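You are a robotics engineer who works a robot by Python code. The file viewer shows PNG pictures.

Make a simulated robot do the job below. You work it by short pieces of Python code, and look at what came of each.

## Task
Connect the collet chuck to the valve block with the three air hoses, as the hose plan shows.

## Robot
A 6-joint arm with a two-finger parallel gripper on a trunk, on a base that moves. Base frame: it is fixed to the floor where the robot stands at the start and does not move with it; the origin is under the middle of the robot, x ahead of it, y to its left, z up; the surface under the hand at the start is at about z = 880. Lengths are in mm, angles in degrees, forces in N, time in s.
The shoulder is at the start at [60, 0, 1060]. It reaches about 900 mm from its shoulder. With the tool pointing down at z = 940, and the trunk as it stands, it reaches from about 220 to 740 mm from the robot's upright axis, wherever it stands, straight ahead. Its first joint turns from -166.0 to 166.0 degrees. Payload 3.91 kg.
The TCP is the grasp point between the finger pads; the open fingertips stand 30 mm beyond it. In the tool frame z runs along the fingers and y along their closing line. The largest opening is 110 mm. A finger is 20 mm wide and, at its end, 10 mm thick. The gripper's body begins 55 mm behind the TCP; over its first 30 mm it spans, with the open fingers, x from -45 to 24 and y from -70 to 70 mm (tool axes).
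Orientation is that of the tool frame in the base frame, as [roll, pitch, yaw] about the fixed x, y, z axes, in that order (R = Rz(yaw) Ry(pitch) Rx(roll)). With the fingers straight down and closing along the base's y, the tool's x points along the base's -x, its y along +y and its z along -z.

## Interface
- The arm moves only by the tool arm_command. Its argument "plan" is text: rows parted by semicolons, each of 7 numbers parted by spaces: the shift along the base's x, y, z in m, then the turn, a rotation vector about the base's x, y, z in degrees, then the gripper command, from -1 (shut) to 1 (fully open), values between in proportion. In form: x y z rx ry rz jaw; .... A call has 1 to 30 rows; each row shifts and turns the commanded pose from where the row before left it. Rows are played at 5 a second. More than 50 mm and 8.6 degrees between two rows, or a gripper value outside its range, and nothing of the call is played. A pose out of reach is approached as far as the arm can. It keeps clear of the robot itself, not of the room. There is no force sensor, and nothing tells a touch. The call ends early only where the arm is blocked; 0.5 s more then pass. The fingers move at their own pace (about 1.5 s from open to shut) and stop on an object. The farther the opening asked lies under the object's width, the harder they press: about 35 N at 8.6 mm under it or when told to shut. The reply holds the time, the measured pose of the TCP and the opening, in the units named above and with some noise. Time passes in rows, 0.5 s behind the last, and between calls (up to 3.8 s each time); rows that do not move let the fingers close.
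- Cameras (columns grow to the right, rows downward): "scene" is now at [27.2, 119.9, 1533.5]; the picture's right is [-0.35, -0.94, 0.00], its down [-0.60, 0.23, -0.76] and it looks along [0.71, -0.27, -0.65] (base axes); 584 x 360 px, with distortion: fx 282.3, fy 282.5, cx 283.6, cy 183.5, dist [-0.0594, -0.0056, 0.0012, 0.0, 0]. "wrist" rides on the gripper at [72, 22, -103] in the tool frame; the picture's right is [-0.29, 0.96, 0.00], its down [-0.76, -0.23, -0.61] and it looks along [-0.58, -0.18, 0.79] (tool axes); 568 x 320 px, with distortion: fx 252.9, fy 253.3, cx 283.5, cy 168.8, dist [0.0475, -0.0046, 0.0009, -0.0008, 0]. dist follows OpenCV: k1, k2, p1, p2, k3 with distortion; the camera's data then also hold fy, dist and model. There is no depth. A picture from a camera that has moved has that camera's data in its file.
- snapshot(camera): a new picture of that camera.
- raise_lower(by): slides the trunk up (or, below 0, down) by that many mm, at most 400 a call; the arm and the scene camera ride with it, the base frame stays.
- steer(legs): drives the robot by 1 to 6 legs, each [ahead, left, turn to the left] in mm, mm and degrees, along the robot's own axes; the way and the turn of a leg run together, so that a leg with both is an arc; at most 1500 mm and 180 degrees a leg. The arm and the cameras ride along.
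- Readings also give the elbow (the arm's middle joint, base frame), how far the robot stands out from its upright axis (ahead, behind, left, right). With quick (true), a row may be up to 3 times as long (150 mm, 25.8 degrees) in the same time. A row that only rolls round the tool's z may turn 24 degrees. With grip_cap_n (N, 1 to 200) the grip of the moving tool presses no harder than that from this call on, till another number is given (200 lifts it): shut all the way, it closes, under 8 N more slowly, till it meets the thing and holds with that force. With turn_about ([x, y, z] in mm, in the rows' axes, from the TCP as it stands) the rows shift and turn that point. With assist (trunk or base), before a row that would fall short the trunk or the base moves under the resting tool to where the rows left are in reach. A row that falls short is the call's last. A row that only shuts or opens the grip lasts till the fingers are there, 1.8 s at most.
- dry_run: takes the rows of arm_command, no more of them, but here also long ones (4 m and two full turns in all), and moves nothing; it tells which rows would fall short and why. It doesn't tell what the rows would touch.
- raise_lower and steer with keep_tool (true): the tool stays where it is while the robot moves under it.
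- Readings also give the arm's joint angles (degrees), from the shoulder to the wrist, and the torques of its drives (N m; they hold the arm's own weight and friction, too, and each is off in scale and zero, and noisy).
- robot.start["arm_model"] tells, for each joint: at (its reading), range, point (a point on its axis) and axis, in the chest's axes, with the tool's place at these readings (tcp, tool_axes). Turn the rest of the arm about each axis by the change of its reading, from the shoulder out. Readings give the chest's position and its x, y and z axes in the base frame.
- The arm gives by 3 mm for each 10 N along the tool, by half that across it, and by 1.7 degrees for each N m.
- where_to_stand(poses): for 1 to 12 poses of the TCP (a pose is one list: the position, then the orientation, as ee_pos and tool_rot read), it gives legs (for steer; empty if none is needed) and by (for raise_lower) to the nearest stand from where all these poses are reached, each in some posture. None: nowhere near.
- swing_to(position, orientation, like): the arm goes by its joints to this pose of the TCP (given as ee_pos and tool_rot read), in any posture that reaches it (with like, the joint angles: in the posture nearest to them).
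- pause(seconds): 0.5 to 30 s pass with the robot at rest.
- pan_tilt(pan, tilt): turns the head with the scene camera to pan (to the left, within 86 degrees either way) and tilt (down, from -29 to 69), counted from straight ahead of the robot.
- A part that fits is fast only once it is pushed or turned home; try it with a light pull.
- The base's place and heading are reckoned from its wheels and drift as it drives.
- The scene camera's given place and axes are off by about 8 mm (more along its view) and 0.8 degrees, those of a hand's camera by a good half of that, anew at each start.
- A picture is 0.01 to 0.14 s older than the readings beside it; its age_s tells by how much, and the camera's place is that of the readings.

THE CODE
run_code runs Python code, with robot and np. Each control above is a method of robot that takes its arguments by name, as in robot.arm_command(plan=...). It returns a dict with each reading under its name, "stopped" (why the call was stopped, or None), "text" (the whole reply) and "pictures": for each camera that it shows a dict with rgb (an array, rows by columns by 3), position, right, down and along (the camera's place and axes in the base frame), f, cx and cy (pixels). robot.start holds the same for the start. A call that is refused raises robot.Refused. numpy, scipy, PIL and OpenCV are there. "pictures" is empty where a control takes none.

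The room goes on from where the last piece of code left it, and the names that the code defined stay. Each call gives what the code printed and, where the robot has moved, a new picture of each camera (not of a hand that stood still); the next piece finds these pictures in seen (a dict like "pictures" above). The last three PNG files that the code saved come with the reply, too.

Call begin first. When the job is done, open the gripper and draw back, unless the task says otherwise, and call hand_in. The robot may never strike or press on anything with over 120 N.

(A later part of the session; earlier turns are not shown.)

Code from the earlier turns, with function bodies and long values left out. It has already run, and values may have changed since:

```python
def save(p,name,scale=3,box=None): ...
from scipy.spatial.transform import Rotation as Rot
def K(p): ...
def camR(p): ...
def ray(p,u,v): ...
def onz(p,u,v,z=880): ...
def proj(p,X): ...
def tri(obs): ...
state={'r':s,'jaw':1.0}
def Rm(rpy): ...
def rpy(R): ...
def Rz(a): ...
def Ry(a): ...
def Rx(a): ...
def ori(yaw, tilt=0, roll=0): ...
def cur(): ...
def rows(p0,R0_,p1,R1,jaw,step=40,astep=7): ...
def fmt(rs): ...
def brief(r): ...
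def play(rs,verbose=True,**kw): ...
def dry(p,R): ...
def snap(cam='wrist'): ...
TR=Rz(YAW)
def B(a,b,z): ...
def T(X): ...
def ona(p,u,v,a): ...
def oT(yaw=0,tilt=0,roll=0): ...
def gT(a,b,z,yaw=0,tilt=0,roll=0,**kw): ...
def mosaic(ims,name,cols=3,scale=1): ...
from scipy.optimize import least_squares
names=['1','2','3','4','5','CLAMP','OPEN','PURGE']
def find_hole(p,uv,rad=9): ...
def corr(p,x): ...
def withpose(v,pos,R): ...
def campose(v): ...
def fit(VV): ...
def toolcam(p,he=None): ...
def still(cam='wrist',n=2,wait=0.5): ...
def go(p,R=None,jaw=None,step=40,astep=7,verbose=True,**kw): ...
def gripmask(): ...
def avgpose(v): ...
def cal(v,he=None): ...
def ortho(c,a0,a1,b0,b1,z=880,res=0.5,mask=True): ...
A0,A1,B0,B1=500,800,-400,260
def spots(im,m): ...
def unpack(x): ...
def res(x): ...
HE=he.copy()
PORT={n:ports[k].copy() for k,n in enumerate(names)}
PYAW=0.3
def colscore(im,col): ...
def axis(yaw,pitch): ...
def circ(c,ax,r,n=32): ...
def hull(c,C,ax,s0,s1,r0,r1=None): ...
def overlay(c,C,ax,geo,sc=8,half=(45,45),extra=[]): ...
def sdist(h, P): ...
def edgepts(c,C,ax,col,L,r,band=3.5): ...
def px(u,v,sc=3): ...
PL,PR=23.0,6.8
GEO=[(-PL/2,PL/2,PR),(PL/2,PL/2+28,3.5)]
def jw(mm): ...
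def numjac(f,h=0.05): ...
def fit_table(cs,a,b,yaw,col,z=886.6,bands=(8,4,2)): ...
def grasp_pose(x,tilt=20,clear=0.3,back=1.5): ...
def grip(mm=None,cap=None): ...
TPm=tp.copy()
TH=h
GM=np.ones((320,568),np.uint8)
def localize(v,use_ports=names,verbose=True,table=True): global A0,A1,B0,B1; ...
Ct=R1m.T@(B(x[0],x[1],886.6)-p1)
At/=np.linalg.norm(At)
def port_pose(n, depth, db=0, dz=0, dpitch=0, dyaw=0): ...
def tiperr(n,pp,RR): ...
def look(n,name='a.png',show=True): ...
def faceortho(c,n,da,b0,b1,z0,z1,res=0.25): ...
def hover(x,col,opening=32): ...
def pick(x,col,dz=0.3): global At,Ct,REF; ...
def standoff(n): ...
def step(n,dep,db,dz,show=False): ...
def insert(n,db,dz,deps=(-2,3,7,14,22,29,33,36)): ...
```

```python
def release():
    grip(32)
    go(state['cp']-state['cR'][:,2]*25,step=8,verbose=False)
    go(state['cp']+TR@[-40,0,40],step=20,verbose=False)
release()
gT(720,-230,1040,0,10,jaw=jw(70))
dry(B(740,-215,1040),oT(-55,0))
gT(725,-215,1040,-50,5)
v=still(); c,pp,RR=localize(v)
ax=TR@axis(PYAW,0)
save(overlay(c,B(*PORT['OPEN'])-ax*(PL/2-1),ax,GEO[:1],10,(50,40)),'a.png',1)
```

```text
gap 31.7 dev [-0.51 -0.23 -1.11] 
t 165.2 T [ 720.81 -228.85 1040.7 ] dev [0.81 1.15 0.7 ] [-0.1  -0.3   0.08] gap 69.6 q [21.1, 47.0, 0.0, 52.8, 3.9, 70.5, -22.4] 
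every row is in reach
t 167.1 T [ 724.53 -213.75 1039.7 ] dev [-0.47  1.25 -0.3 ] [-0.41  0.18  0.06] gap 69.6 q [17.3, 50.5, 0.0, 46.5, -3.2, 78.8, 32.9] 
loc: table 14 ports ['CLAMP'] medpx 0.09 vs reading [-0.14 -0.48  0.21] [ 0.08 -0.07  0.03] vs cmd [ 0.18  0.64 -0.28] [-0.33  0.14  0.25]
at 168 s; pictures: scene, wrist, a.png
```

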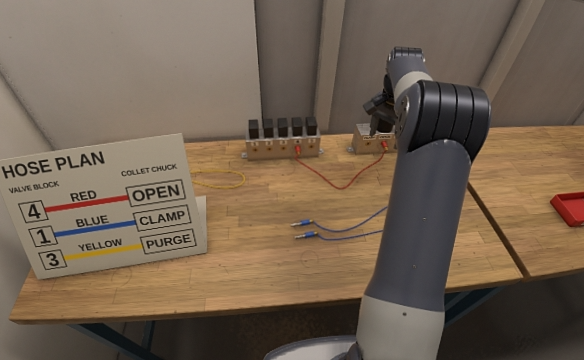

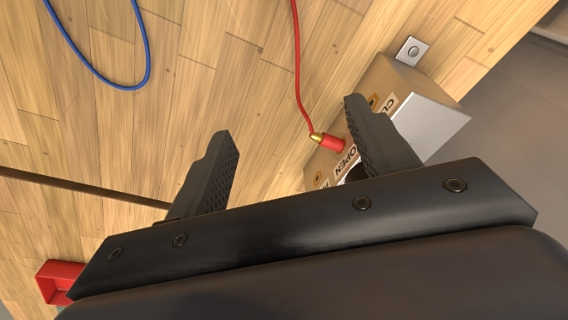

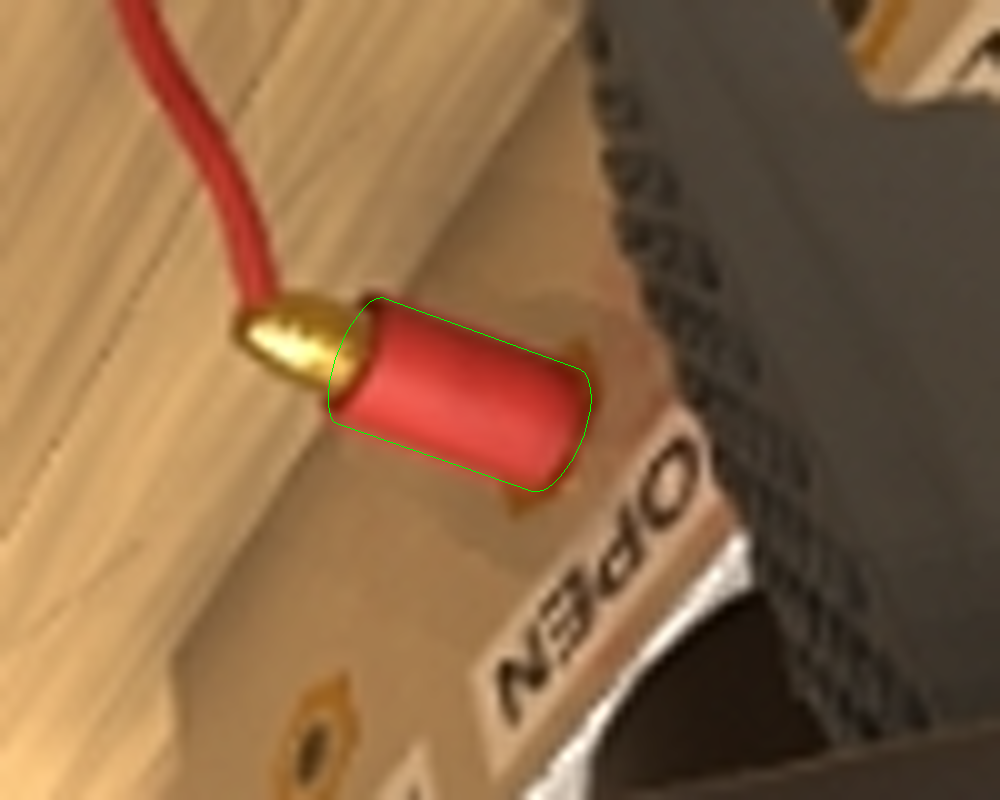

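```python
gT(620,-100,1060,0,10)
gT(535,20,1000,90,10)
v=still(); c,pp,RR=localize(v); save(c,'a.png',3)
```

```text
t 169.7 T [ 620.68  -98.75 1060.1 ] dev [0.68 1.25 0.1 ] [-0.1  -0.4   0.28] gap 69.6 q [10.0, 25.8, 0.0, 83.2, 2.1, 60.7, -11.3] 
t 173.4 T [ 531.99   20.72 1000.6 ] dev [-3.01  0.72  0.6 ] [ 0.3  -0.1  -0.12] gap 69.6 q [-0.9, 23.1, 0.0, 99.2, 12.2, 57.9, -95.7] 
loc: table 20 ports ['2', '3'] medpx 0.07 vs reading [ 0.24 -0.03 -0.11] [-0.02 -0.01  0.06] vs cmd [-1.21  0.64  0.41] [ 0.27 -0.12 -0.06]
at 174 s; pictures: scene, wrist, a.png
```

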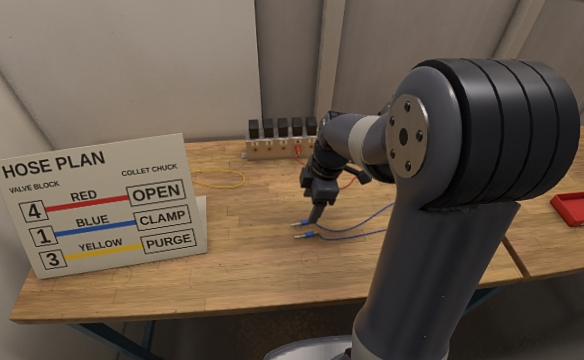

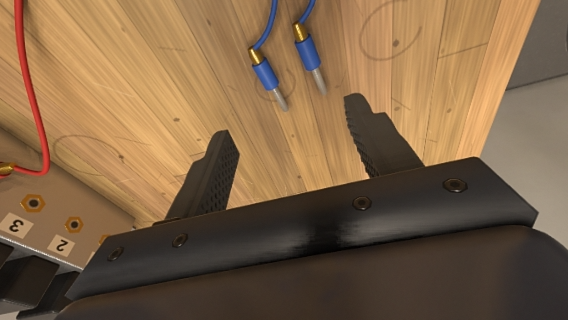

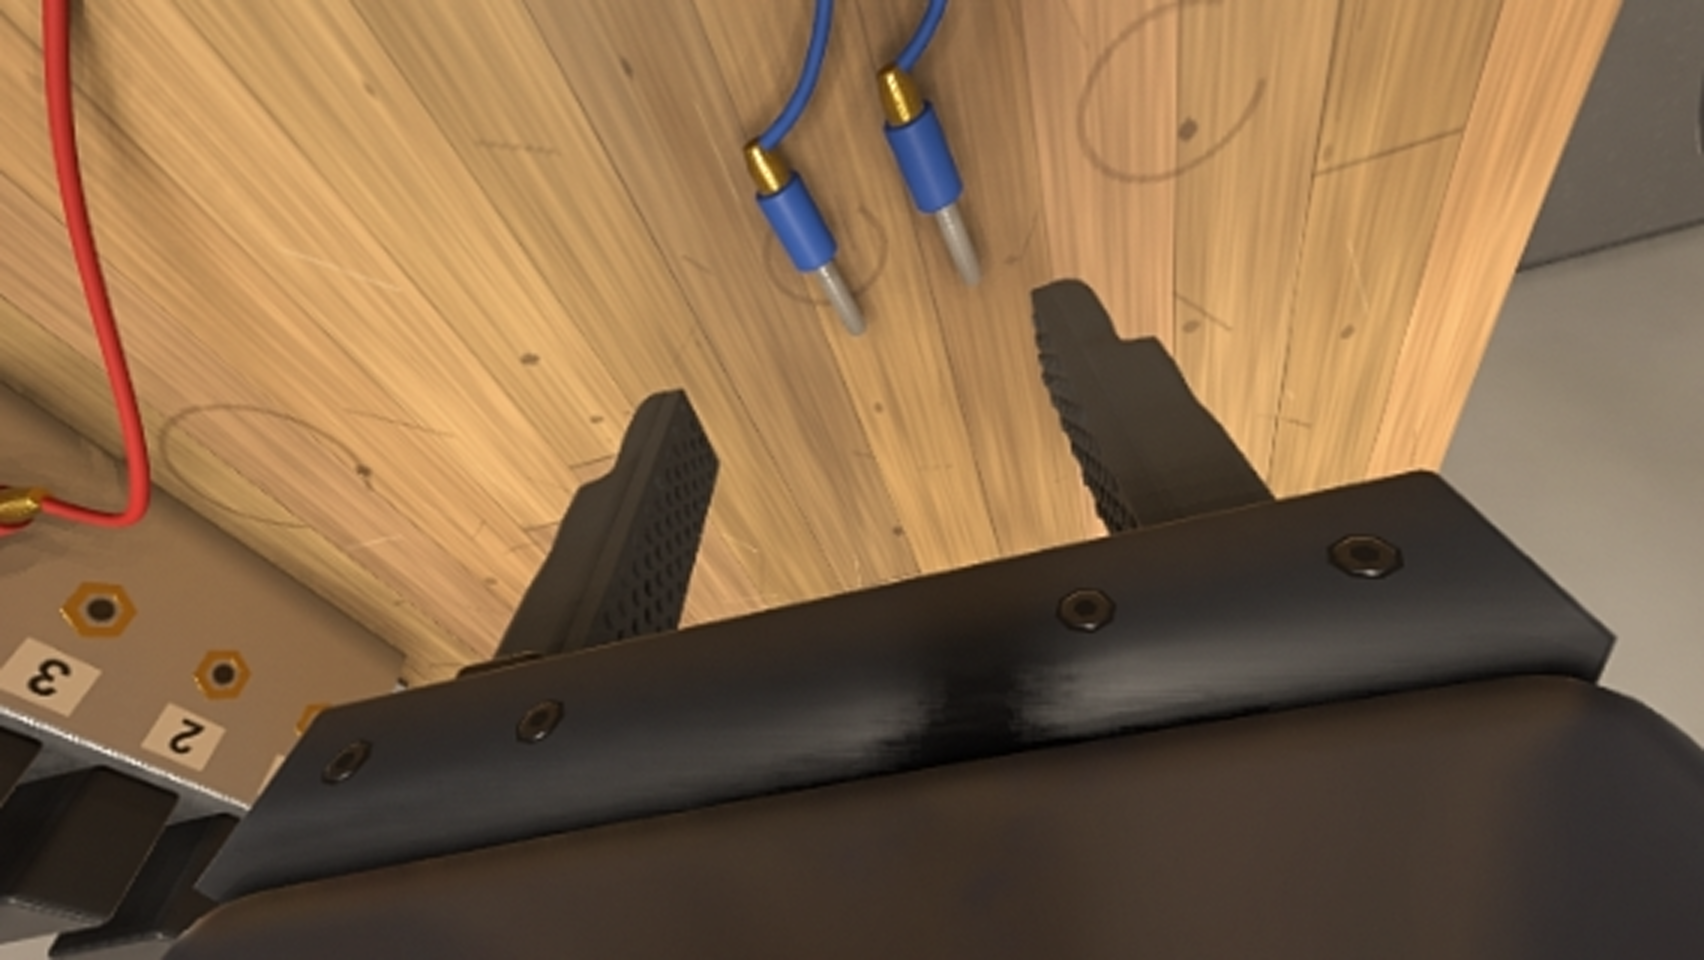

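```python
RNG=(400,800,-420,420)
def localize(v,use_ports=names,verbose=True,table=True,add=False):
    global A0,A1,B0,B1,TPm
    p,R=avgpose(v); c=cal(v); X=[];U=[];nt=0; new=[]
    if table:
        A0,A1,B0,B1=RNG
        sp=np.array(spots(*ortho(c,A0,A1,B0,B1)))
        for s_ in sp:
            dd=np.linalg.norm(TPm-s_,axis=1); k=dd.argmin()
            if dd[k]<4: X.append(B(*TPm[k],TH)); U.append(proj(c,B(*s_,880))); nt+=1
            elif dd[k]>8 and np.linalg.norm(B(*s_,880)-c['position'])<330: new.append(proj(c,B(*s_,880)))
    used=[]
    for n in use_ports:
        P=B(*PORT[n])
        if (P-c['position'])@c['along']<20 or n in FILLED: continue
        uv=proj(c,P)
        if not(0<uv[0]<567 and 0<uv[1]<319) or not GM[int(uv[1]),int(uv[0])]: continue
        hh=find_hole(v,uv,6)
        if hh is not None: X.append(P); U.append(hh[0]); used.append(n)
    X=np.array(X);U=np.array(U)
    mk=lambda d:corr(withpose(v,p+d[:3],Rot.from_rotvec(d[3:],degrees=True).as_matrix()@R),HE)
    if len(X)==0: print('no features'); return c,p,R
    f=lambda d:np.r_[((np.atleast_2d(proj(mk(d),X))-U)/0.2).ravel(),d/[1,1,1,.12,.12,.12]]
    so=least_squares(f,np.zeros(6),loss='soft_l1',f_scale=1.5,jac=numjac(f,0.01)); d=so.x
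    pp=p+d[:3]; RR=Rot.from_rotvec(d[3:],degrees=True).as_matrix()@R
    if verbose: print('loc: table',nt,'ports',used,'medpx %.2f'%(np.median(abs(so.fun[:-6]))*.2),'vs reading',T(d[:3]),T(d[3:]),'vs cmd',T(pp-v['cp']),T(Rot.from_matrix(RR@v['cR'].T).as_rotvec(degrees=True)))
    if add and new: TPm=np.vstack([TPm]+[T(onz(mk(d),*uv,TH))[:2] for uv in new]); print('added',len(new))
    return mk(d),pp,RR
FILLED={'4','OPEN'}
c,pp,RR=localize(v,add=True)
def guess(c,uvb,uvt,col):
    X=T(onz(c,*px(*uvb),886.6)); Xt=T(onz(c,*px(*uvt),886.6)); y0=np.degrees(np.arctan2(Xt[1]-X[1],Xt[0]-X[0])); print(X,y0)
    return fit_table([c],X[0],X[1],y0,col)
xf=guess(c,(796,222),(856,328),'blue'); xn=guess(c,(922,160),(972,278),'blue')
x,_=hover(xf,'blue')
```

```text
loc: table 20 ports ['2', '3'] medpx 0.07 vs reading [ 0.24 -0.03 -0.11] [-0.02 -0.01  0.06] vs cmd [-1.21  0.64  0.41] [ 0.27 -0.12 -0.06]
added 19
[549.66  29.4  886.6 ] 99.0488976586416
plug [549.42  30.15  99.2 ] res 0.12697472633249163 85
[511.38  23.62 886.6 ] 99.91111067225503
plug [510.79  23.85  98.83] res 0.10025594997296139 96
t 174.7 T [551.65  19.82 966.2 ] dev [ 0.51  0.28 -0.81] [0.39 0.06 0.1 ] gap 31.9 q [4.0, 31.4, 0.0, 95.9, 23.1, 59.7, -116.4] 
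t 175.8 T [550.59  20.01 926.5 ] dev [-0.56  0.48 -0.51] [ 0.31 -0.04 -0.03] gap 31.9 q [4.0, 35.9, 0.0, 97.5, 24.7, 54.0, -119.3] 
loc: table 37 ports ['1'] medpx 0.08 vs reading [-0.11 -0.3   0.35] [0.03 0.03 0.06] vs cmd [-0.76  0.43  0.55] [0.34 0.02 0.07]
plug [549.31  30.27  99.09] res 0.1777035191462346 104
at 176 s; pictures: scene, wrist, a.png
```

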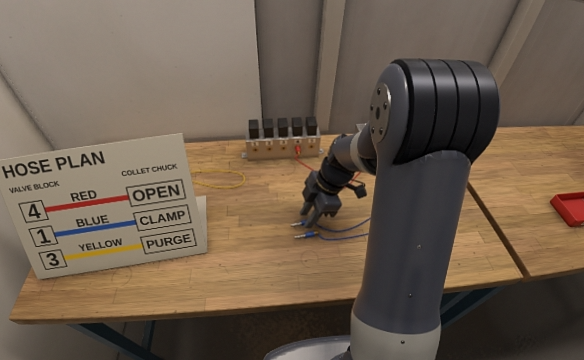

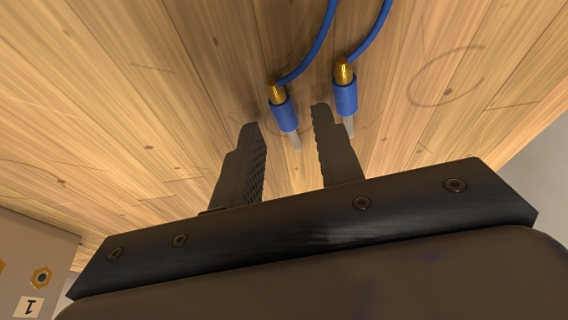

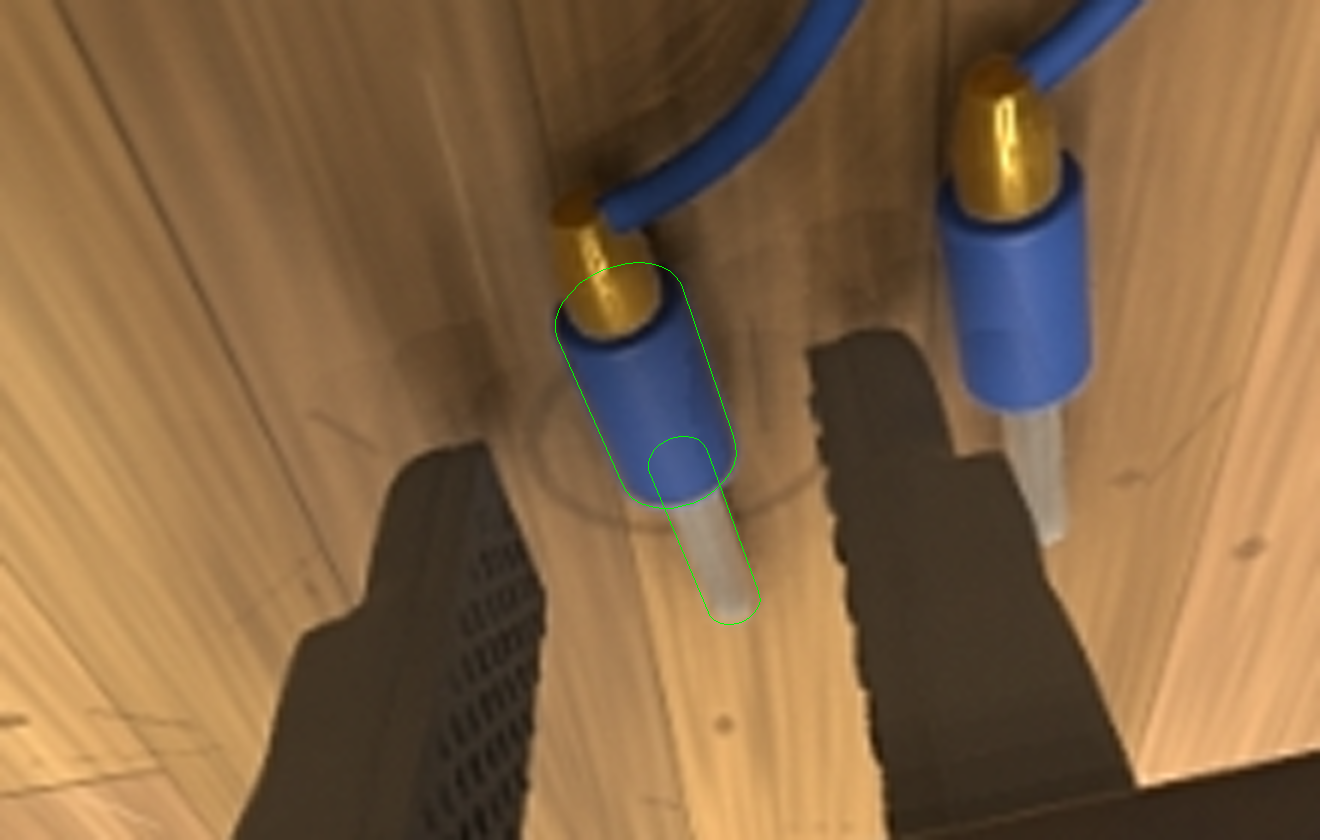

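```python
pick(x,'blue',dz=0.0)
gT(590,10,1020,80,20,step=20)
gT(670,-90,1040,20,20,step=20)
ps=snap('scene'); save(ps,'c.png',2)
e=standoff('CLAMP')
```

```text
t 177.4 T [551.21  21.59 911.9 ] dev [ 0.2   1.93 -0.11] [0.3  0.05 0.11] gap 31.9 q [3.9, 37.8, 0.0, 97.9, 25.4, 51.9, -120.4] 
loc: table 30 ports ['1'] medpx 0.10 vs reading [-0.76 -0.17  0.69] [-0.05 -0.    0.04] vs cmd [-0.81  0.47 -0.02] [0.25 0.02 0.12]
plug [549.33  30.52  99.55] res 0.3306305891728698 103
gap 17.4 dev [-0.1   1.37 -0.11] 
gap 12.6 dev [-1.03 -0.77  0.09] 
loc: table 31 ports ['1'] medpx 0.10 vs reading [0.21 0.9  0.63] [ 0.03 -0.01  0.07] vs cmd [-0.19  0.   -0.03] [0.25 0.07 0.12]
in tool [-1.49 -0.28 27.61] [-0.94  0.01  0.35]
t 181.0 T [550.11  20.35 932.2 ] dev [-0.9   0.7   0.19] [0.3  0.05 0.01] gap 12.6 q [3.9, 35.2, 0.0, 97.3, 24.4, 54.8, -118.7] 
t 182.9 T [ 589.26   10.1  1020.  ] dev [-0.74  0.1   0.  ] [ 0.3  -0.05 -0.1 ] gap 12.6 q [5.1, 28.0, 0.0, 89.5, 23.0, 62.6, -95.9] 
t 185.2 T [ 669.25  -90.68 1039.8 ] dev [-0.75 -0.68 -0.2 ] [ 0.16 -0.16  0.13] gap 12.6 q [11.6, 31.2, 0.0, 80.9, 13.5, 51.3, -38.8] 
t 188.0 T [ 713.13 -208.75  954.3 ] dev [-1.22  1.67 -1.18] [-0.09 -0.54  0.06] gap 12.6 q [20.9, 46.6, 0.0, 71.4, 10.8, 43.0, -28.1] 
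t 189.2 T [ 748.49 -209.96  955.6 ] dev [-0.85  0.46  0.12] [-0.09 -0.44  0.07] gap 12.6 q [19.6, 51.0, 0.0, 62.9, 9.5, 46.8, -25.4] 
loc: table 13 ports ['PURGE'] medpx 0.06 vs reading [-0.21  0.28  0.18] [-0.   -0.    0.02] vs cmd [-1.23  0.83  0.05] [-0.06 -0.55  0.11]
tip-port [-10.98   0.9    0.54] yaw 0.11 pitch 0.55
gap 12.6 tq [-0.71, -25.58, 0.85, -7.74, -0.03, -0.25, -0.02]
at 190 s; pictures: scene, wrist, c.png, a.png, b.png
```

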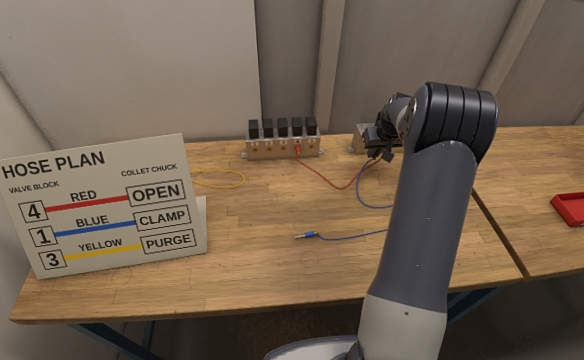

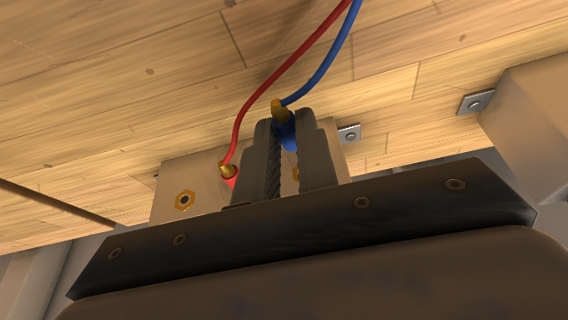

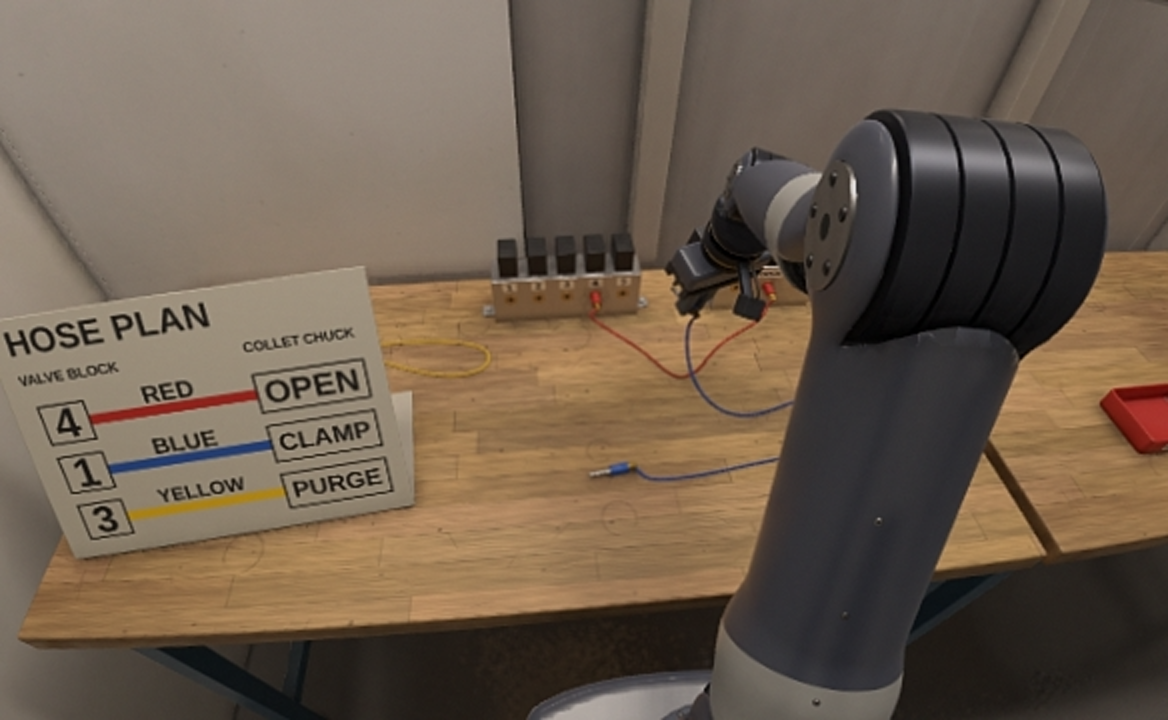

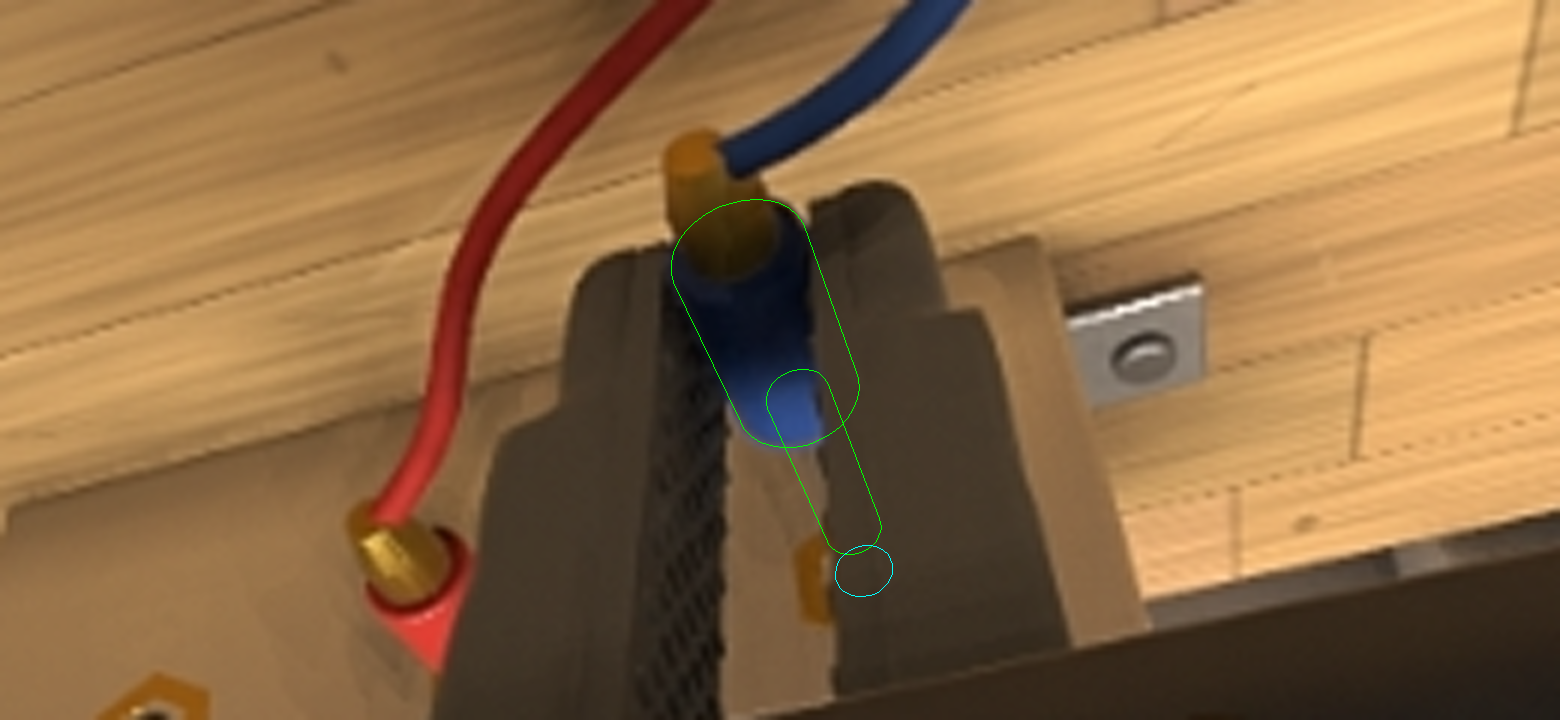

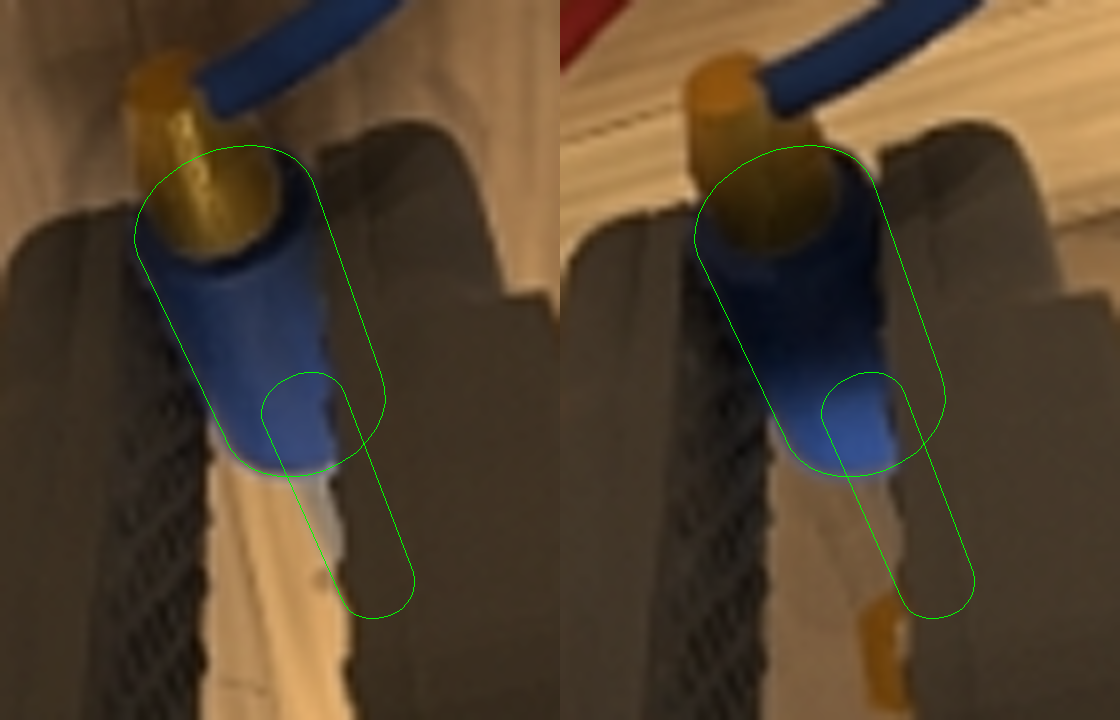

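```python
def seat(n,db=0,dz=0):
    for dep in (-5,-2):
        v,e=step(n,dep,db,dz)
        db-=0.6*e[1]; dz-=0.6*(e[2]+0.3)
    print('db,dz',db,dz)
    seq=insert(n,db,dz,(3,7,14,22,29,33,36.5))
    if len(seq)==7:
        for dep in (29,25.5,36.5,29): step(n,dep,db,dz,show=True)
    return db,dz
db,dz=seat('CLAMP',-0.4,-0.2)
```

```text
cmd -5 tq6 -0.24 tq4 -7.37 gap 12.6 tip-port [-5.78  0.54  0.03] yaw 0.14 pitch 0.56
cmd -2 tq6 -0.24 tq4 -7.88 gap 12.6 tip-port [-3.24  0.34 -0.73] yaw 0.15 pitch 0.55
db,dz -0.9304525168790162 -0.13980919991798596
cmd 3 tq6 -0.29 tq4 -8.08 gap 12.6 tip-port [ 1.64 -0.07 -0.04] yaw 0.15 pitch 0.54
cmd 7 tq6 -0.36 tq4 -8.46 gap 12.6 tip-port [ 4.96 -0.16 -0.55] yaw 0.17 pitch 0.46
halt
at 195 s; pictures: scene, wrist, a.png, b.png
```

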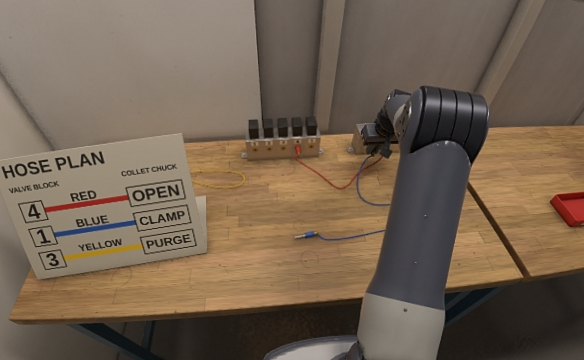

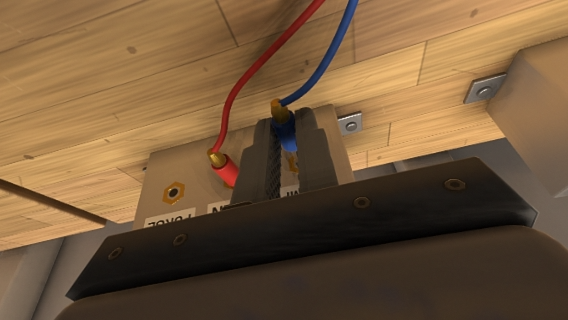

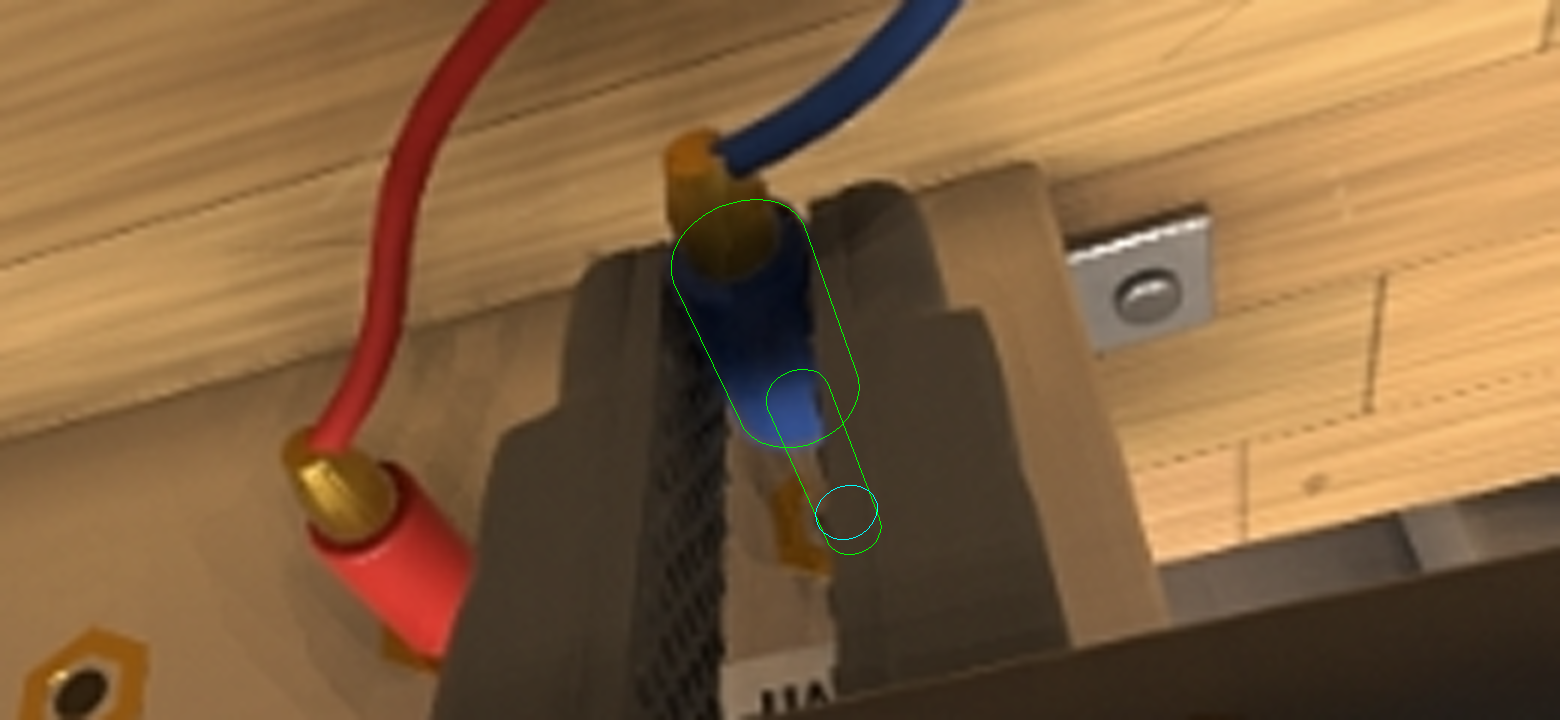

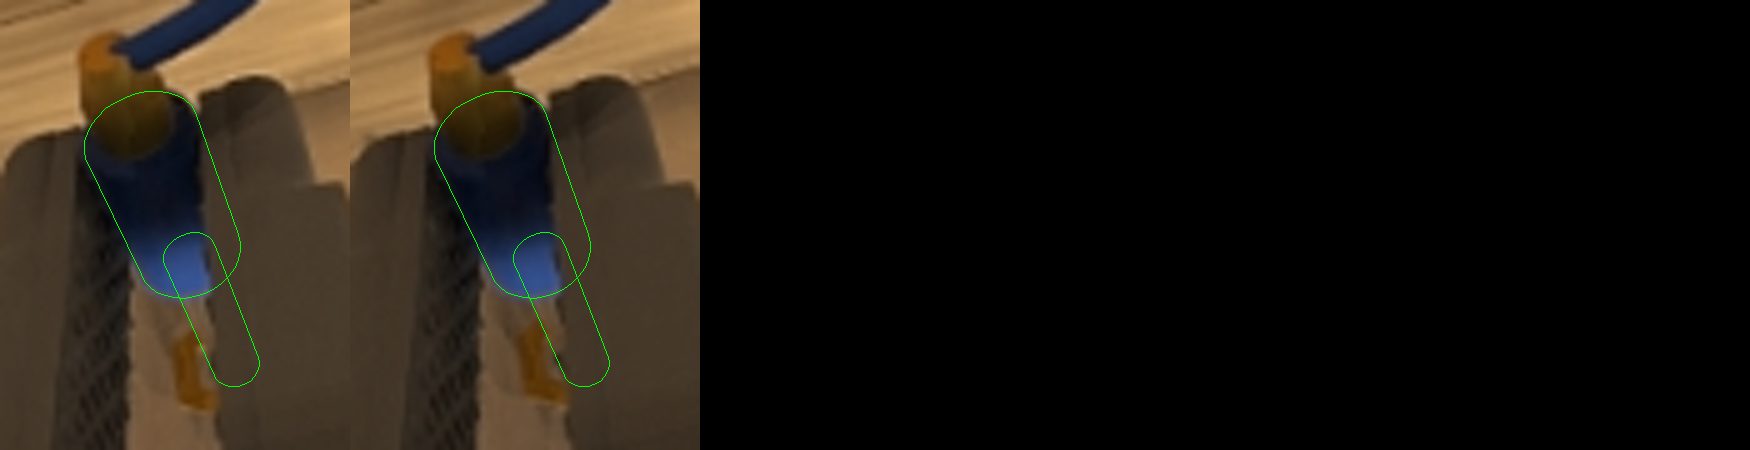

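```python
def insert(n,db,dz,deps,da=0):
    seq=[]
    for dep in deps:
        v,e=step(n,dep+da,db,dz,show=True); seq.append(v)
        if (dep<10 and v['tq'][5]<-1.6) or (dep<30 and dep-e[0]>5.5) or v['tq'][5]<-6: print('halt'); break
    mosaic([overlay(toolcam(v),Ct,At,GEO,5,(35,45)) for v in seq],'b.png',5)
    return seq
def finish(n,db,dz,da):
    for dep in (29,25.5,36,29): step(n,dep+da,db,dz,show=True)
seq=insert('CLAMP',db,dz+0.2,(9,14,22,29,33,36),1.2)
if len(seq)==6: finish('CLAMP',db,dz+0.2,1.2)
```

```text
cmd 10.2 tq6 -0.59 tq4 -8.49 gap 12.6 tip-port [ 9.08 -0.11 -0.77] yaw 0.17 pitch 0.40
cmd 15.2 tq6 -1.31 tq4 -10.33 gap 12.6 tip-port [12.8  -0.12 -0.69] yaw 0.22 pitch 0.07
cmd 23.2 tq6 -2.39 tq4 -11.6 gap 12.6 tip-port [18.26 -0.06 -0.76] yaw 0.38 pitch -0.05
cmd 30.2 tq6 -2.52 tq4 -12.5 gap 12.6 tip-port [24.68 -0.03 -0.65] yaw 0.28 pitch -0.11
cmd 34.2 tq6 -2.46 tq4 -12.16 gap 12.6 tip-port [28.99 -0.01 -0.76] yaw 0.23 pitch -0.11
cmd 37.2 tq6 -3.43 tq4 -14.1 gap 12.6 tip-port [29.42  0.02 -0.83] yaw 0.23 pitch -0.37
cmd 30.2 tq6 -0.85 tq4 -9.09 gap 12.6 tip-port [29.39  0.04 -0.67] yaw 0.27 pitch 0.31
cmd 26.7 tq6 1.03 tq4 -6.49 gap 12.6 tip-port [28.9   0.01 -0.58] yaw 0.24 pitch 0.75
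cmd 37.2 tq6 -3.36 tq4 -13.26 gap 12.6 tip-port [29.38  0.06 -0.78] yaw 0.26 pitch -0.23
cmd 30.2 tq6 -0.65 tq4 -8.4 gap 12.6 tip-port [29.45  0.09 -0.81] yaw 0.17 pitch 0.29
at 209 s; pictures: scene, wrist, b.png, a.png
```

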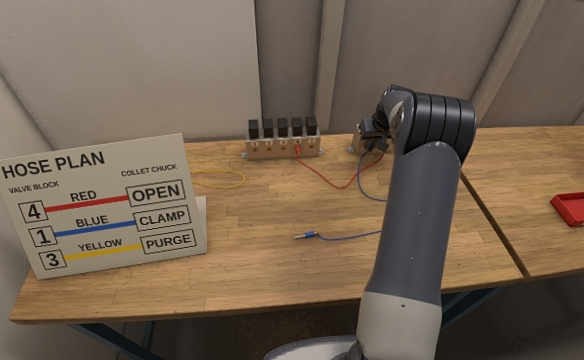

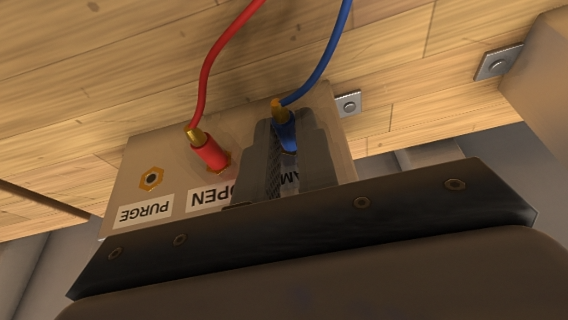

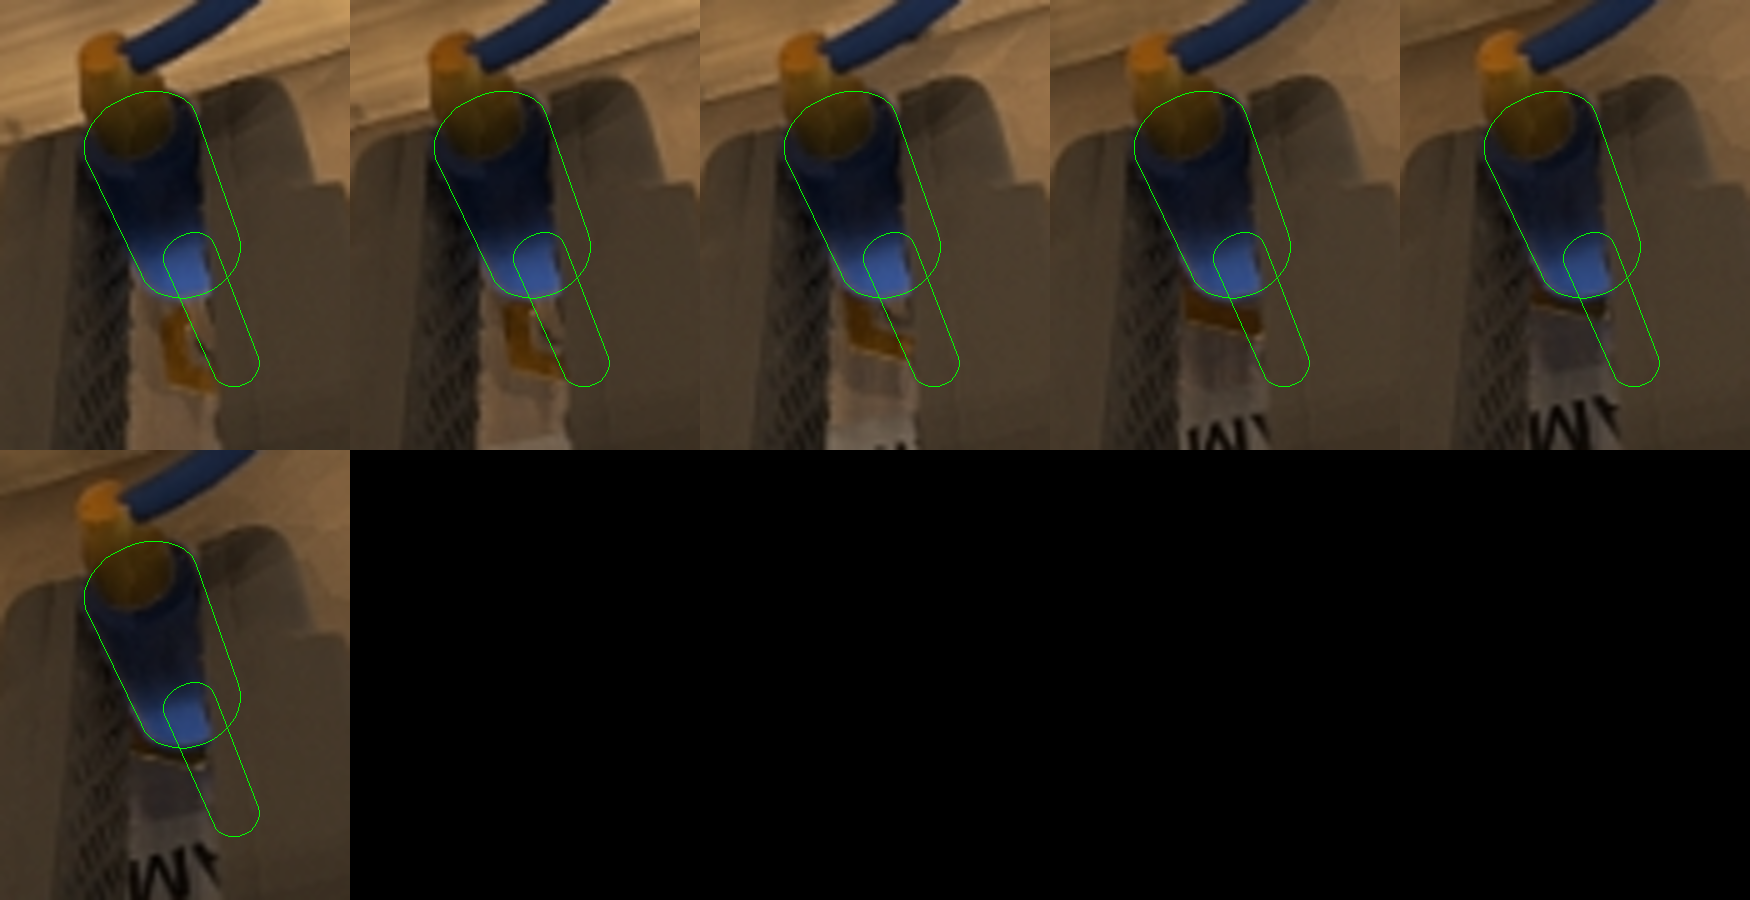

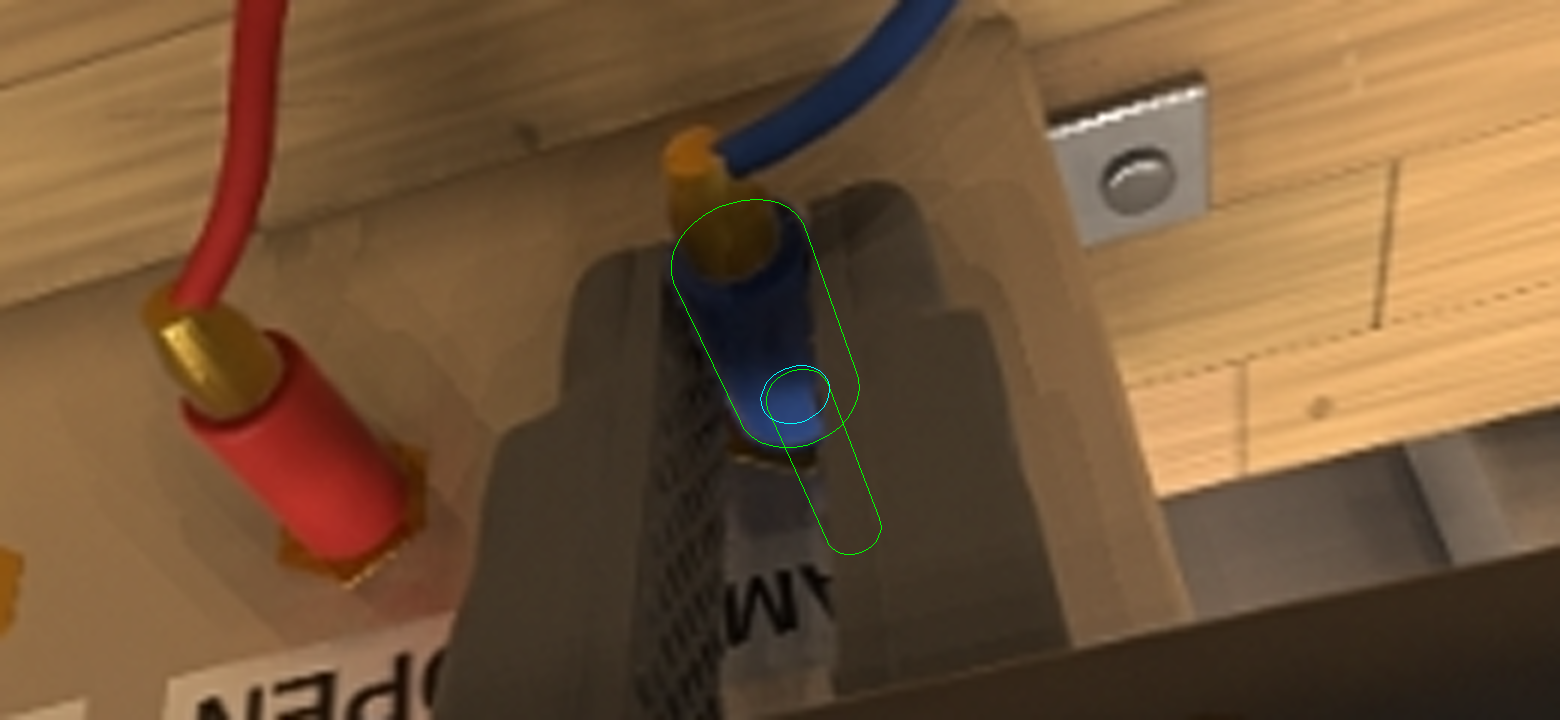

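```python
release(); FILLED.add('CLAMP')
gT(620,-100,1060,20,10)
gT(515,15,1000,95,10)
v=still(); c,pp,RR=localize(v,add=True)
x=fit_table([c],*xn,'blue')
x,_=hover(x,'blue')
```

```text
gap 31.5 dev [-0.94  0.06 -0.94] 
t 213.7 T [ 618.83  -99.76 1059.5 ] dev [-1.17  0.24 -0.5 ] [-0.05 -0.44  0.06] gap 31.5 q [11.7, 26.5, 0.0, 82.5, 5.9, 62.1, -34.2] 
t 216.4 T [513.29  16.36 999.5 ] dev [-1.71  1.36 -0.5 ] [ 0.42 -0.26 -0.05] gap 31.5 q [0.0, 21.0, 0.0, 102.4, 12.3, 57.9, -101.9] 
loc: table 47 ports ['1', '2'] medpx 0.08 vs reading [-0.69  0.16  0.55] [-0.09  0.01  0.09] vs cmd [-0.63  0.33 -0.43] [ 0.39 -0.13  0.11]
added 18
plug [510.65  23.97  99.27] res 0.09874390953928014 92
t 217.6 T [510.21  13.4  965.7 ] dev [-2.17  0.05 -1.31] [ 0.34 -0.23  0.13] gap 31.5 q [5.6, 26.8, 0.0, 103.5, 23.6, 57.3, -119.4] 
t 218.6 T [511.38  12.71 924.6 ] dev [-1.   -0.65 -2.41] [ 0.33 -0.14  0.16] gap 31.5 q [5.5, 32.0, 0.0, 105.0, 25.6, 51.1, -122.7] 
loc: table 33 ports [] medpx 0.09 vs reading [0.23 0.56 0.99] [-0.03  0.06  0.05] vs cmd [-0.71 -0.42 -0.76] [ 0.28 -0.17  0.18]
plug [510.7   24.15  98.85] res 0.2146909036573561 105
at 219 s; pictures: scene, wrist, a.png
```

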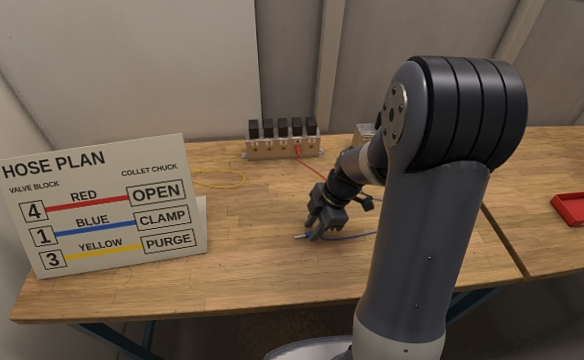

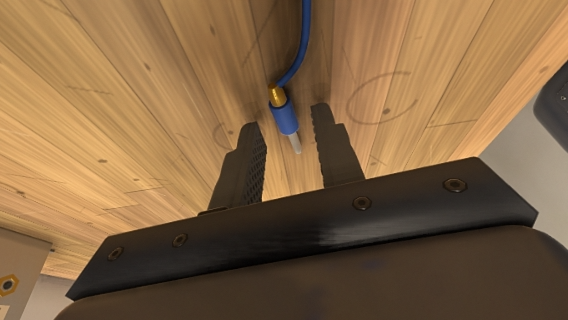

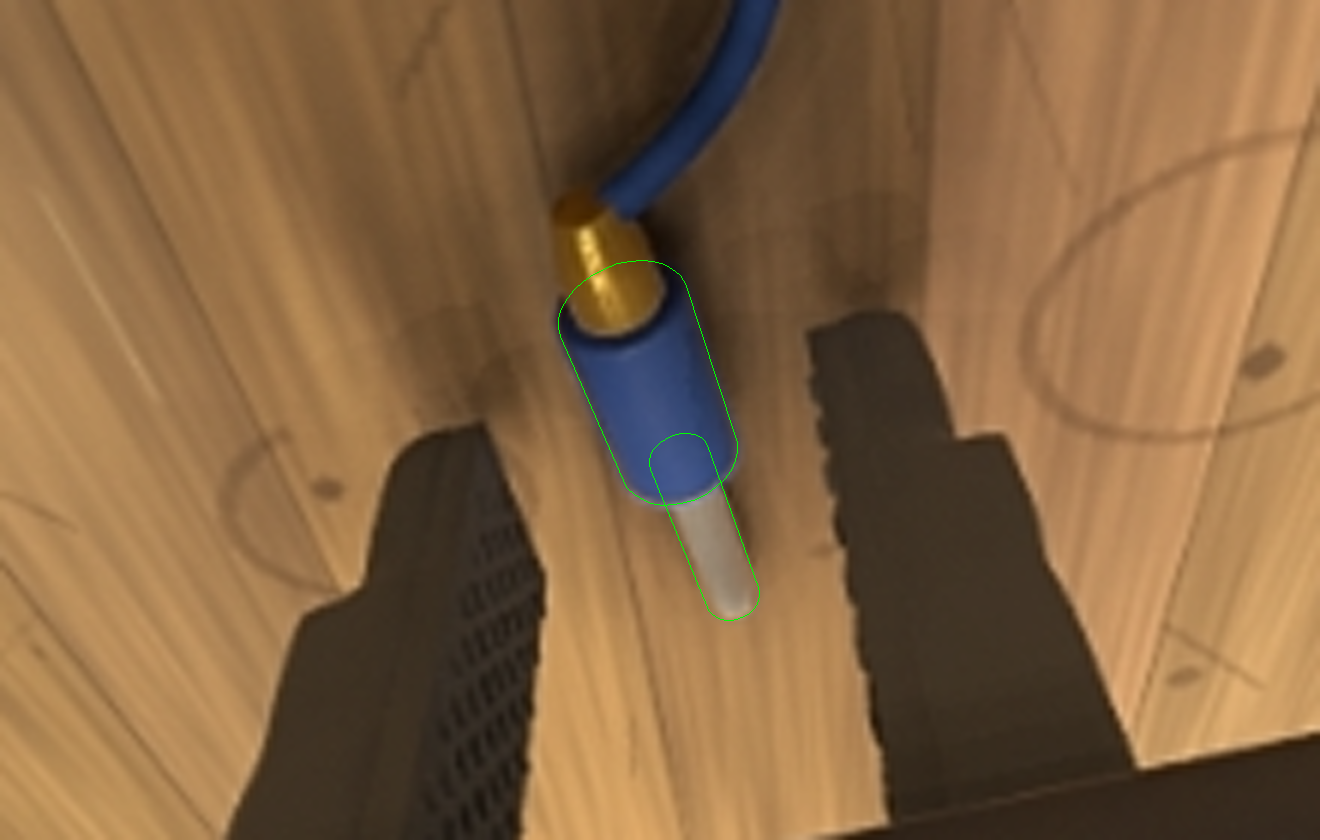

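```python
pick(x,'blue',dz=0.4)
gT(550,70,990,75,20,step=20)
gT(640,140,990,20,20,step=20)
e=standoff('1')
```

```text
t 220.4 T [511.63  13.14 911.6 ] dev [-0.73 -0.39 -0.81] [ 0.23 -0.15  0.08] gap 31.5 q [5.4, 33.8, 0.0, 105.6, 26.5, 48.8, -123.5] 
loc: table 29 ports [] medpx 0.13 vs reading [-0.77  0.38  0.41] [-0.    0.01 -0.01] vs cmd [-0.97 -0.02 -0.34] [ 0.22 -0.06  0.09]
plug [510.8   24.29  99.24] res 0.3276665524319924 106
gap 17.6 dev [-0.26  0.79  0.19] 
gap 12.6 dev [-0.82  1.09  0.19] 
loc: table 27 ports [] medpx 0.08 vs reading [-0.63 -0.12 -0.13] [-0.02  0.02  0.08] vs cmd [-0.88  0.48 -0.37] [0.11 0.04 0.11]
in tool [-0.88 -0.94 27.41] [-0.94  0.    0.34]
t 224.2 T [511.29  12.67 932.5 ] dev [-1.07 -0.86  0.09] [ 0.21 -0.06  0.11] gap 12.6 q [5.3, 31.1, 0.0, 105.0, 25.1, 51.8, -121.4] 
t 226.2 T [550.18  68.73 990.2 ] dev [ 0.18 -1.27  0.2 ] [ 0.46 -0.22 -0.03] gap 12.6 q [-3.3, 25.0, 0.0, 100.8, 25.5, 50.4, -87.7] 
t 228.9 T [638.23 140.62 988.9 ] dev [-1.77  0.62 -1.1 ] [-0.11 -0.25  0.23] gap 12.6 q [-18.0, 32.8, 0.0, 88.4, 1.1, 38.5, -3.1] 
t 230.3 T [712.97 157.45 953.7 ] dev [ 0.15  0.07 -1.87] [-0.19 -0.48 -0.17] gap 12.6 q [-20.1, 46.1, 0.0, 72.6, -10.4, 42.4, 26.3] 
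t 231.4 T [748.   158.27 954.1 ] dev [ 0.18  0.89 -1.47] [-0.28 -0.38 -0.1 ] gap 12.6 q [-19.0, 50.5, 0.0, 64.1, -9.2, 46.2, 23.8] 
loc: table 21 ports ['3', '5'] medpx 0.10 vs reading [-0.72 -0.06  0.41] [ 0.05 -0.06  0.02] vs cmd [-1.06  0.52 -1.  ] [-0.2  -0.52 -0.01]
tip-port [-10.83   0.42  -0.55] yaw -0.01 pitch 0.52
gap 12.6 tq [-0.5, -25.67, 0.96, -7.62, -0.17, -0.21, 0.01]
at 232 s; pictures: scene, wrist, a.png, b.png
```

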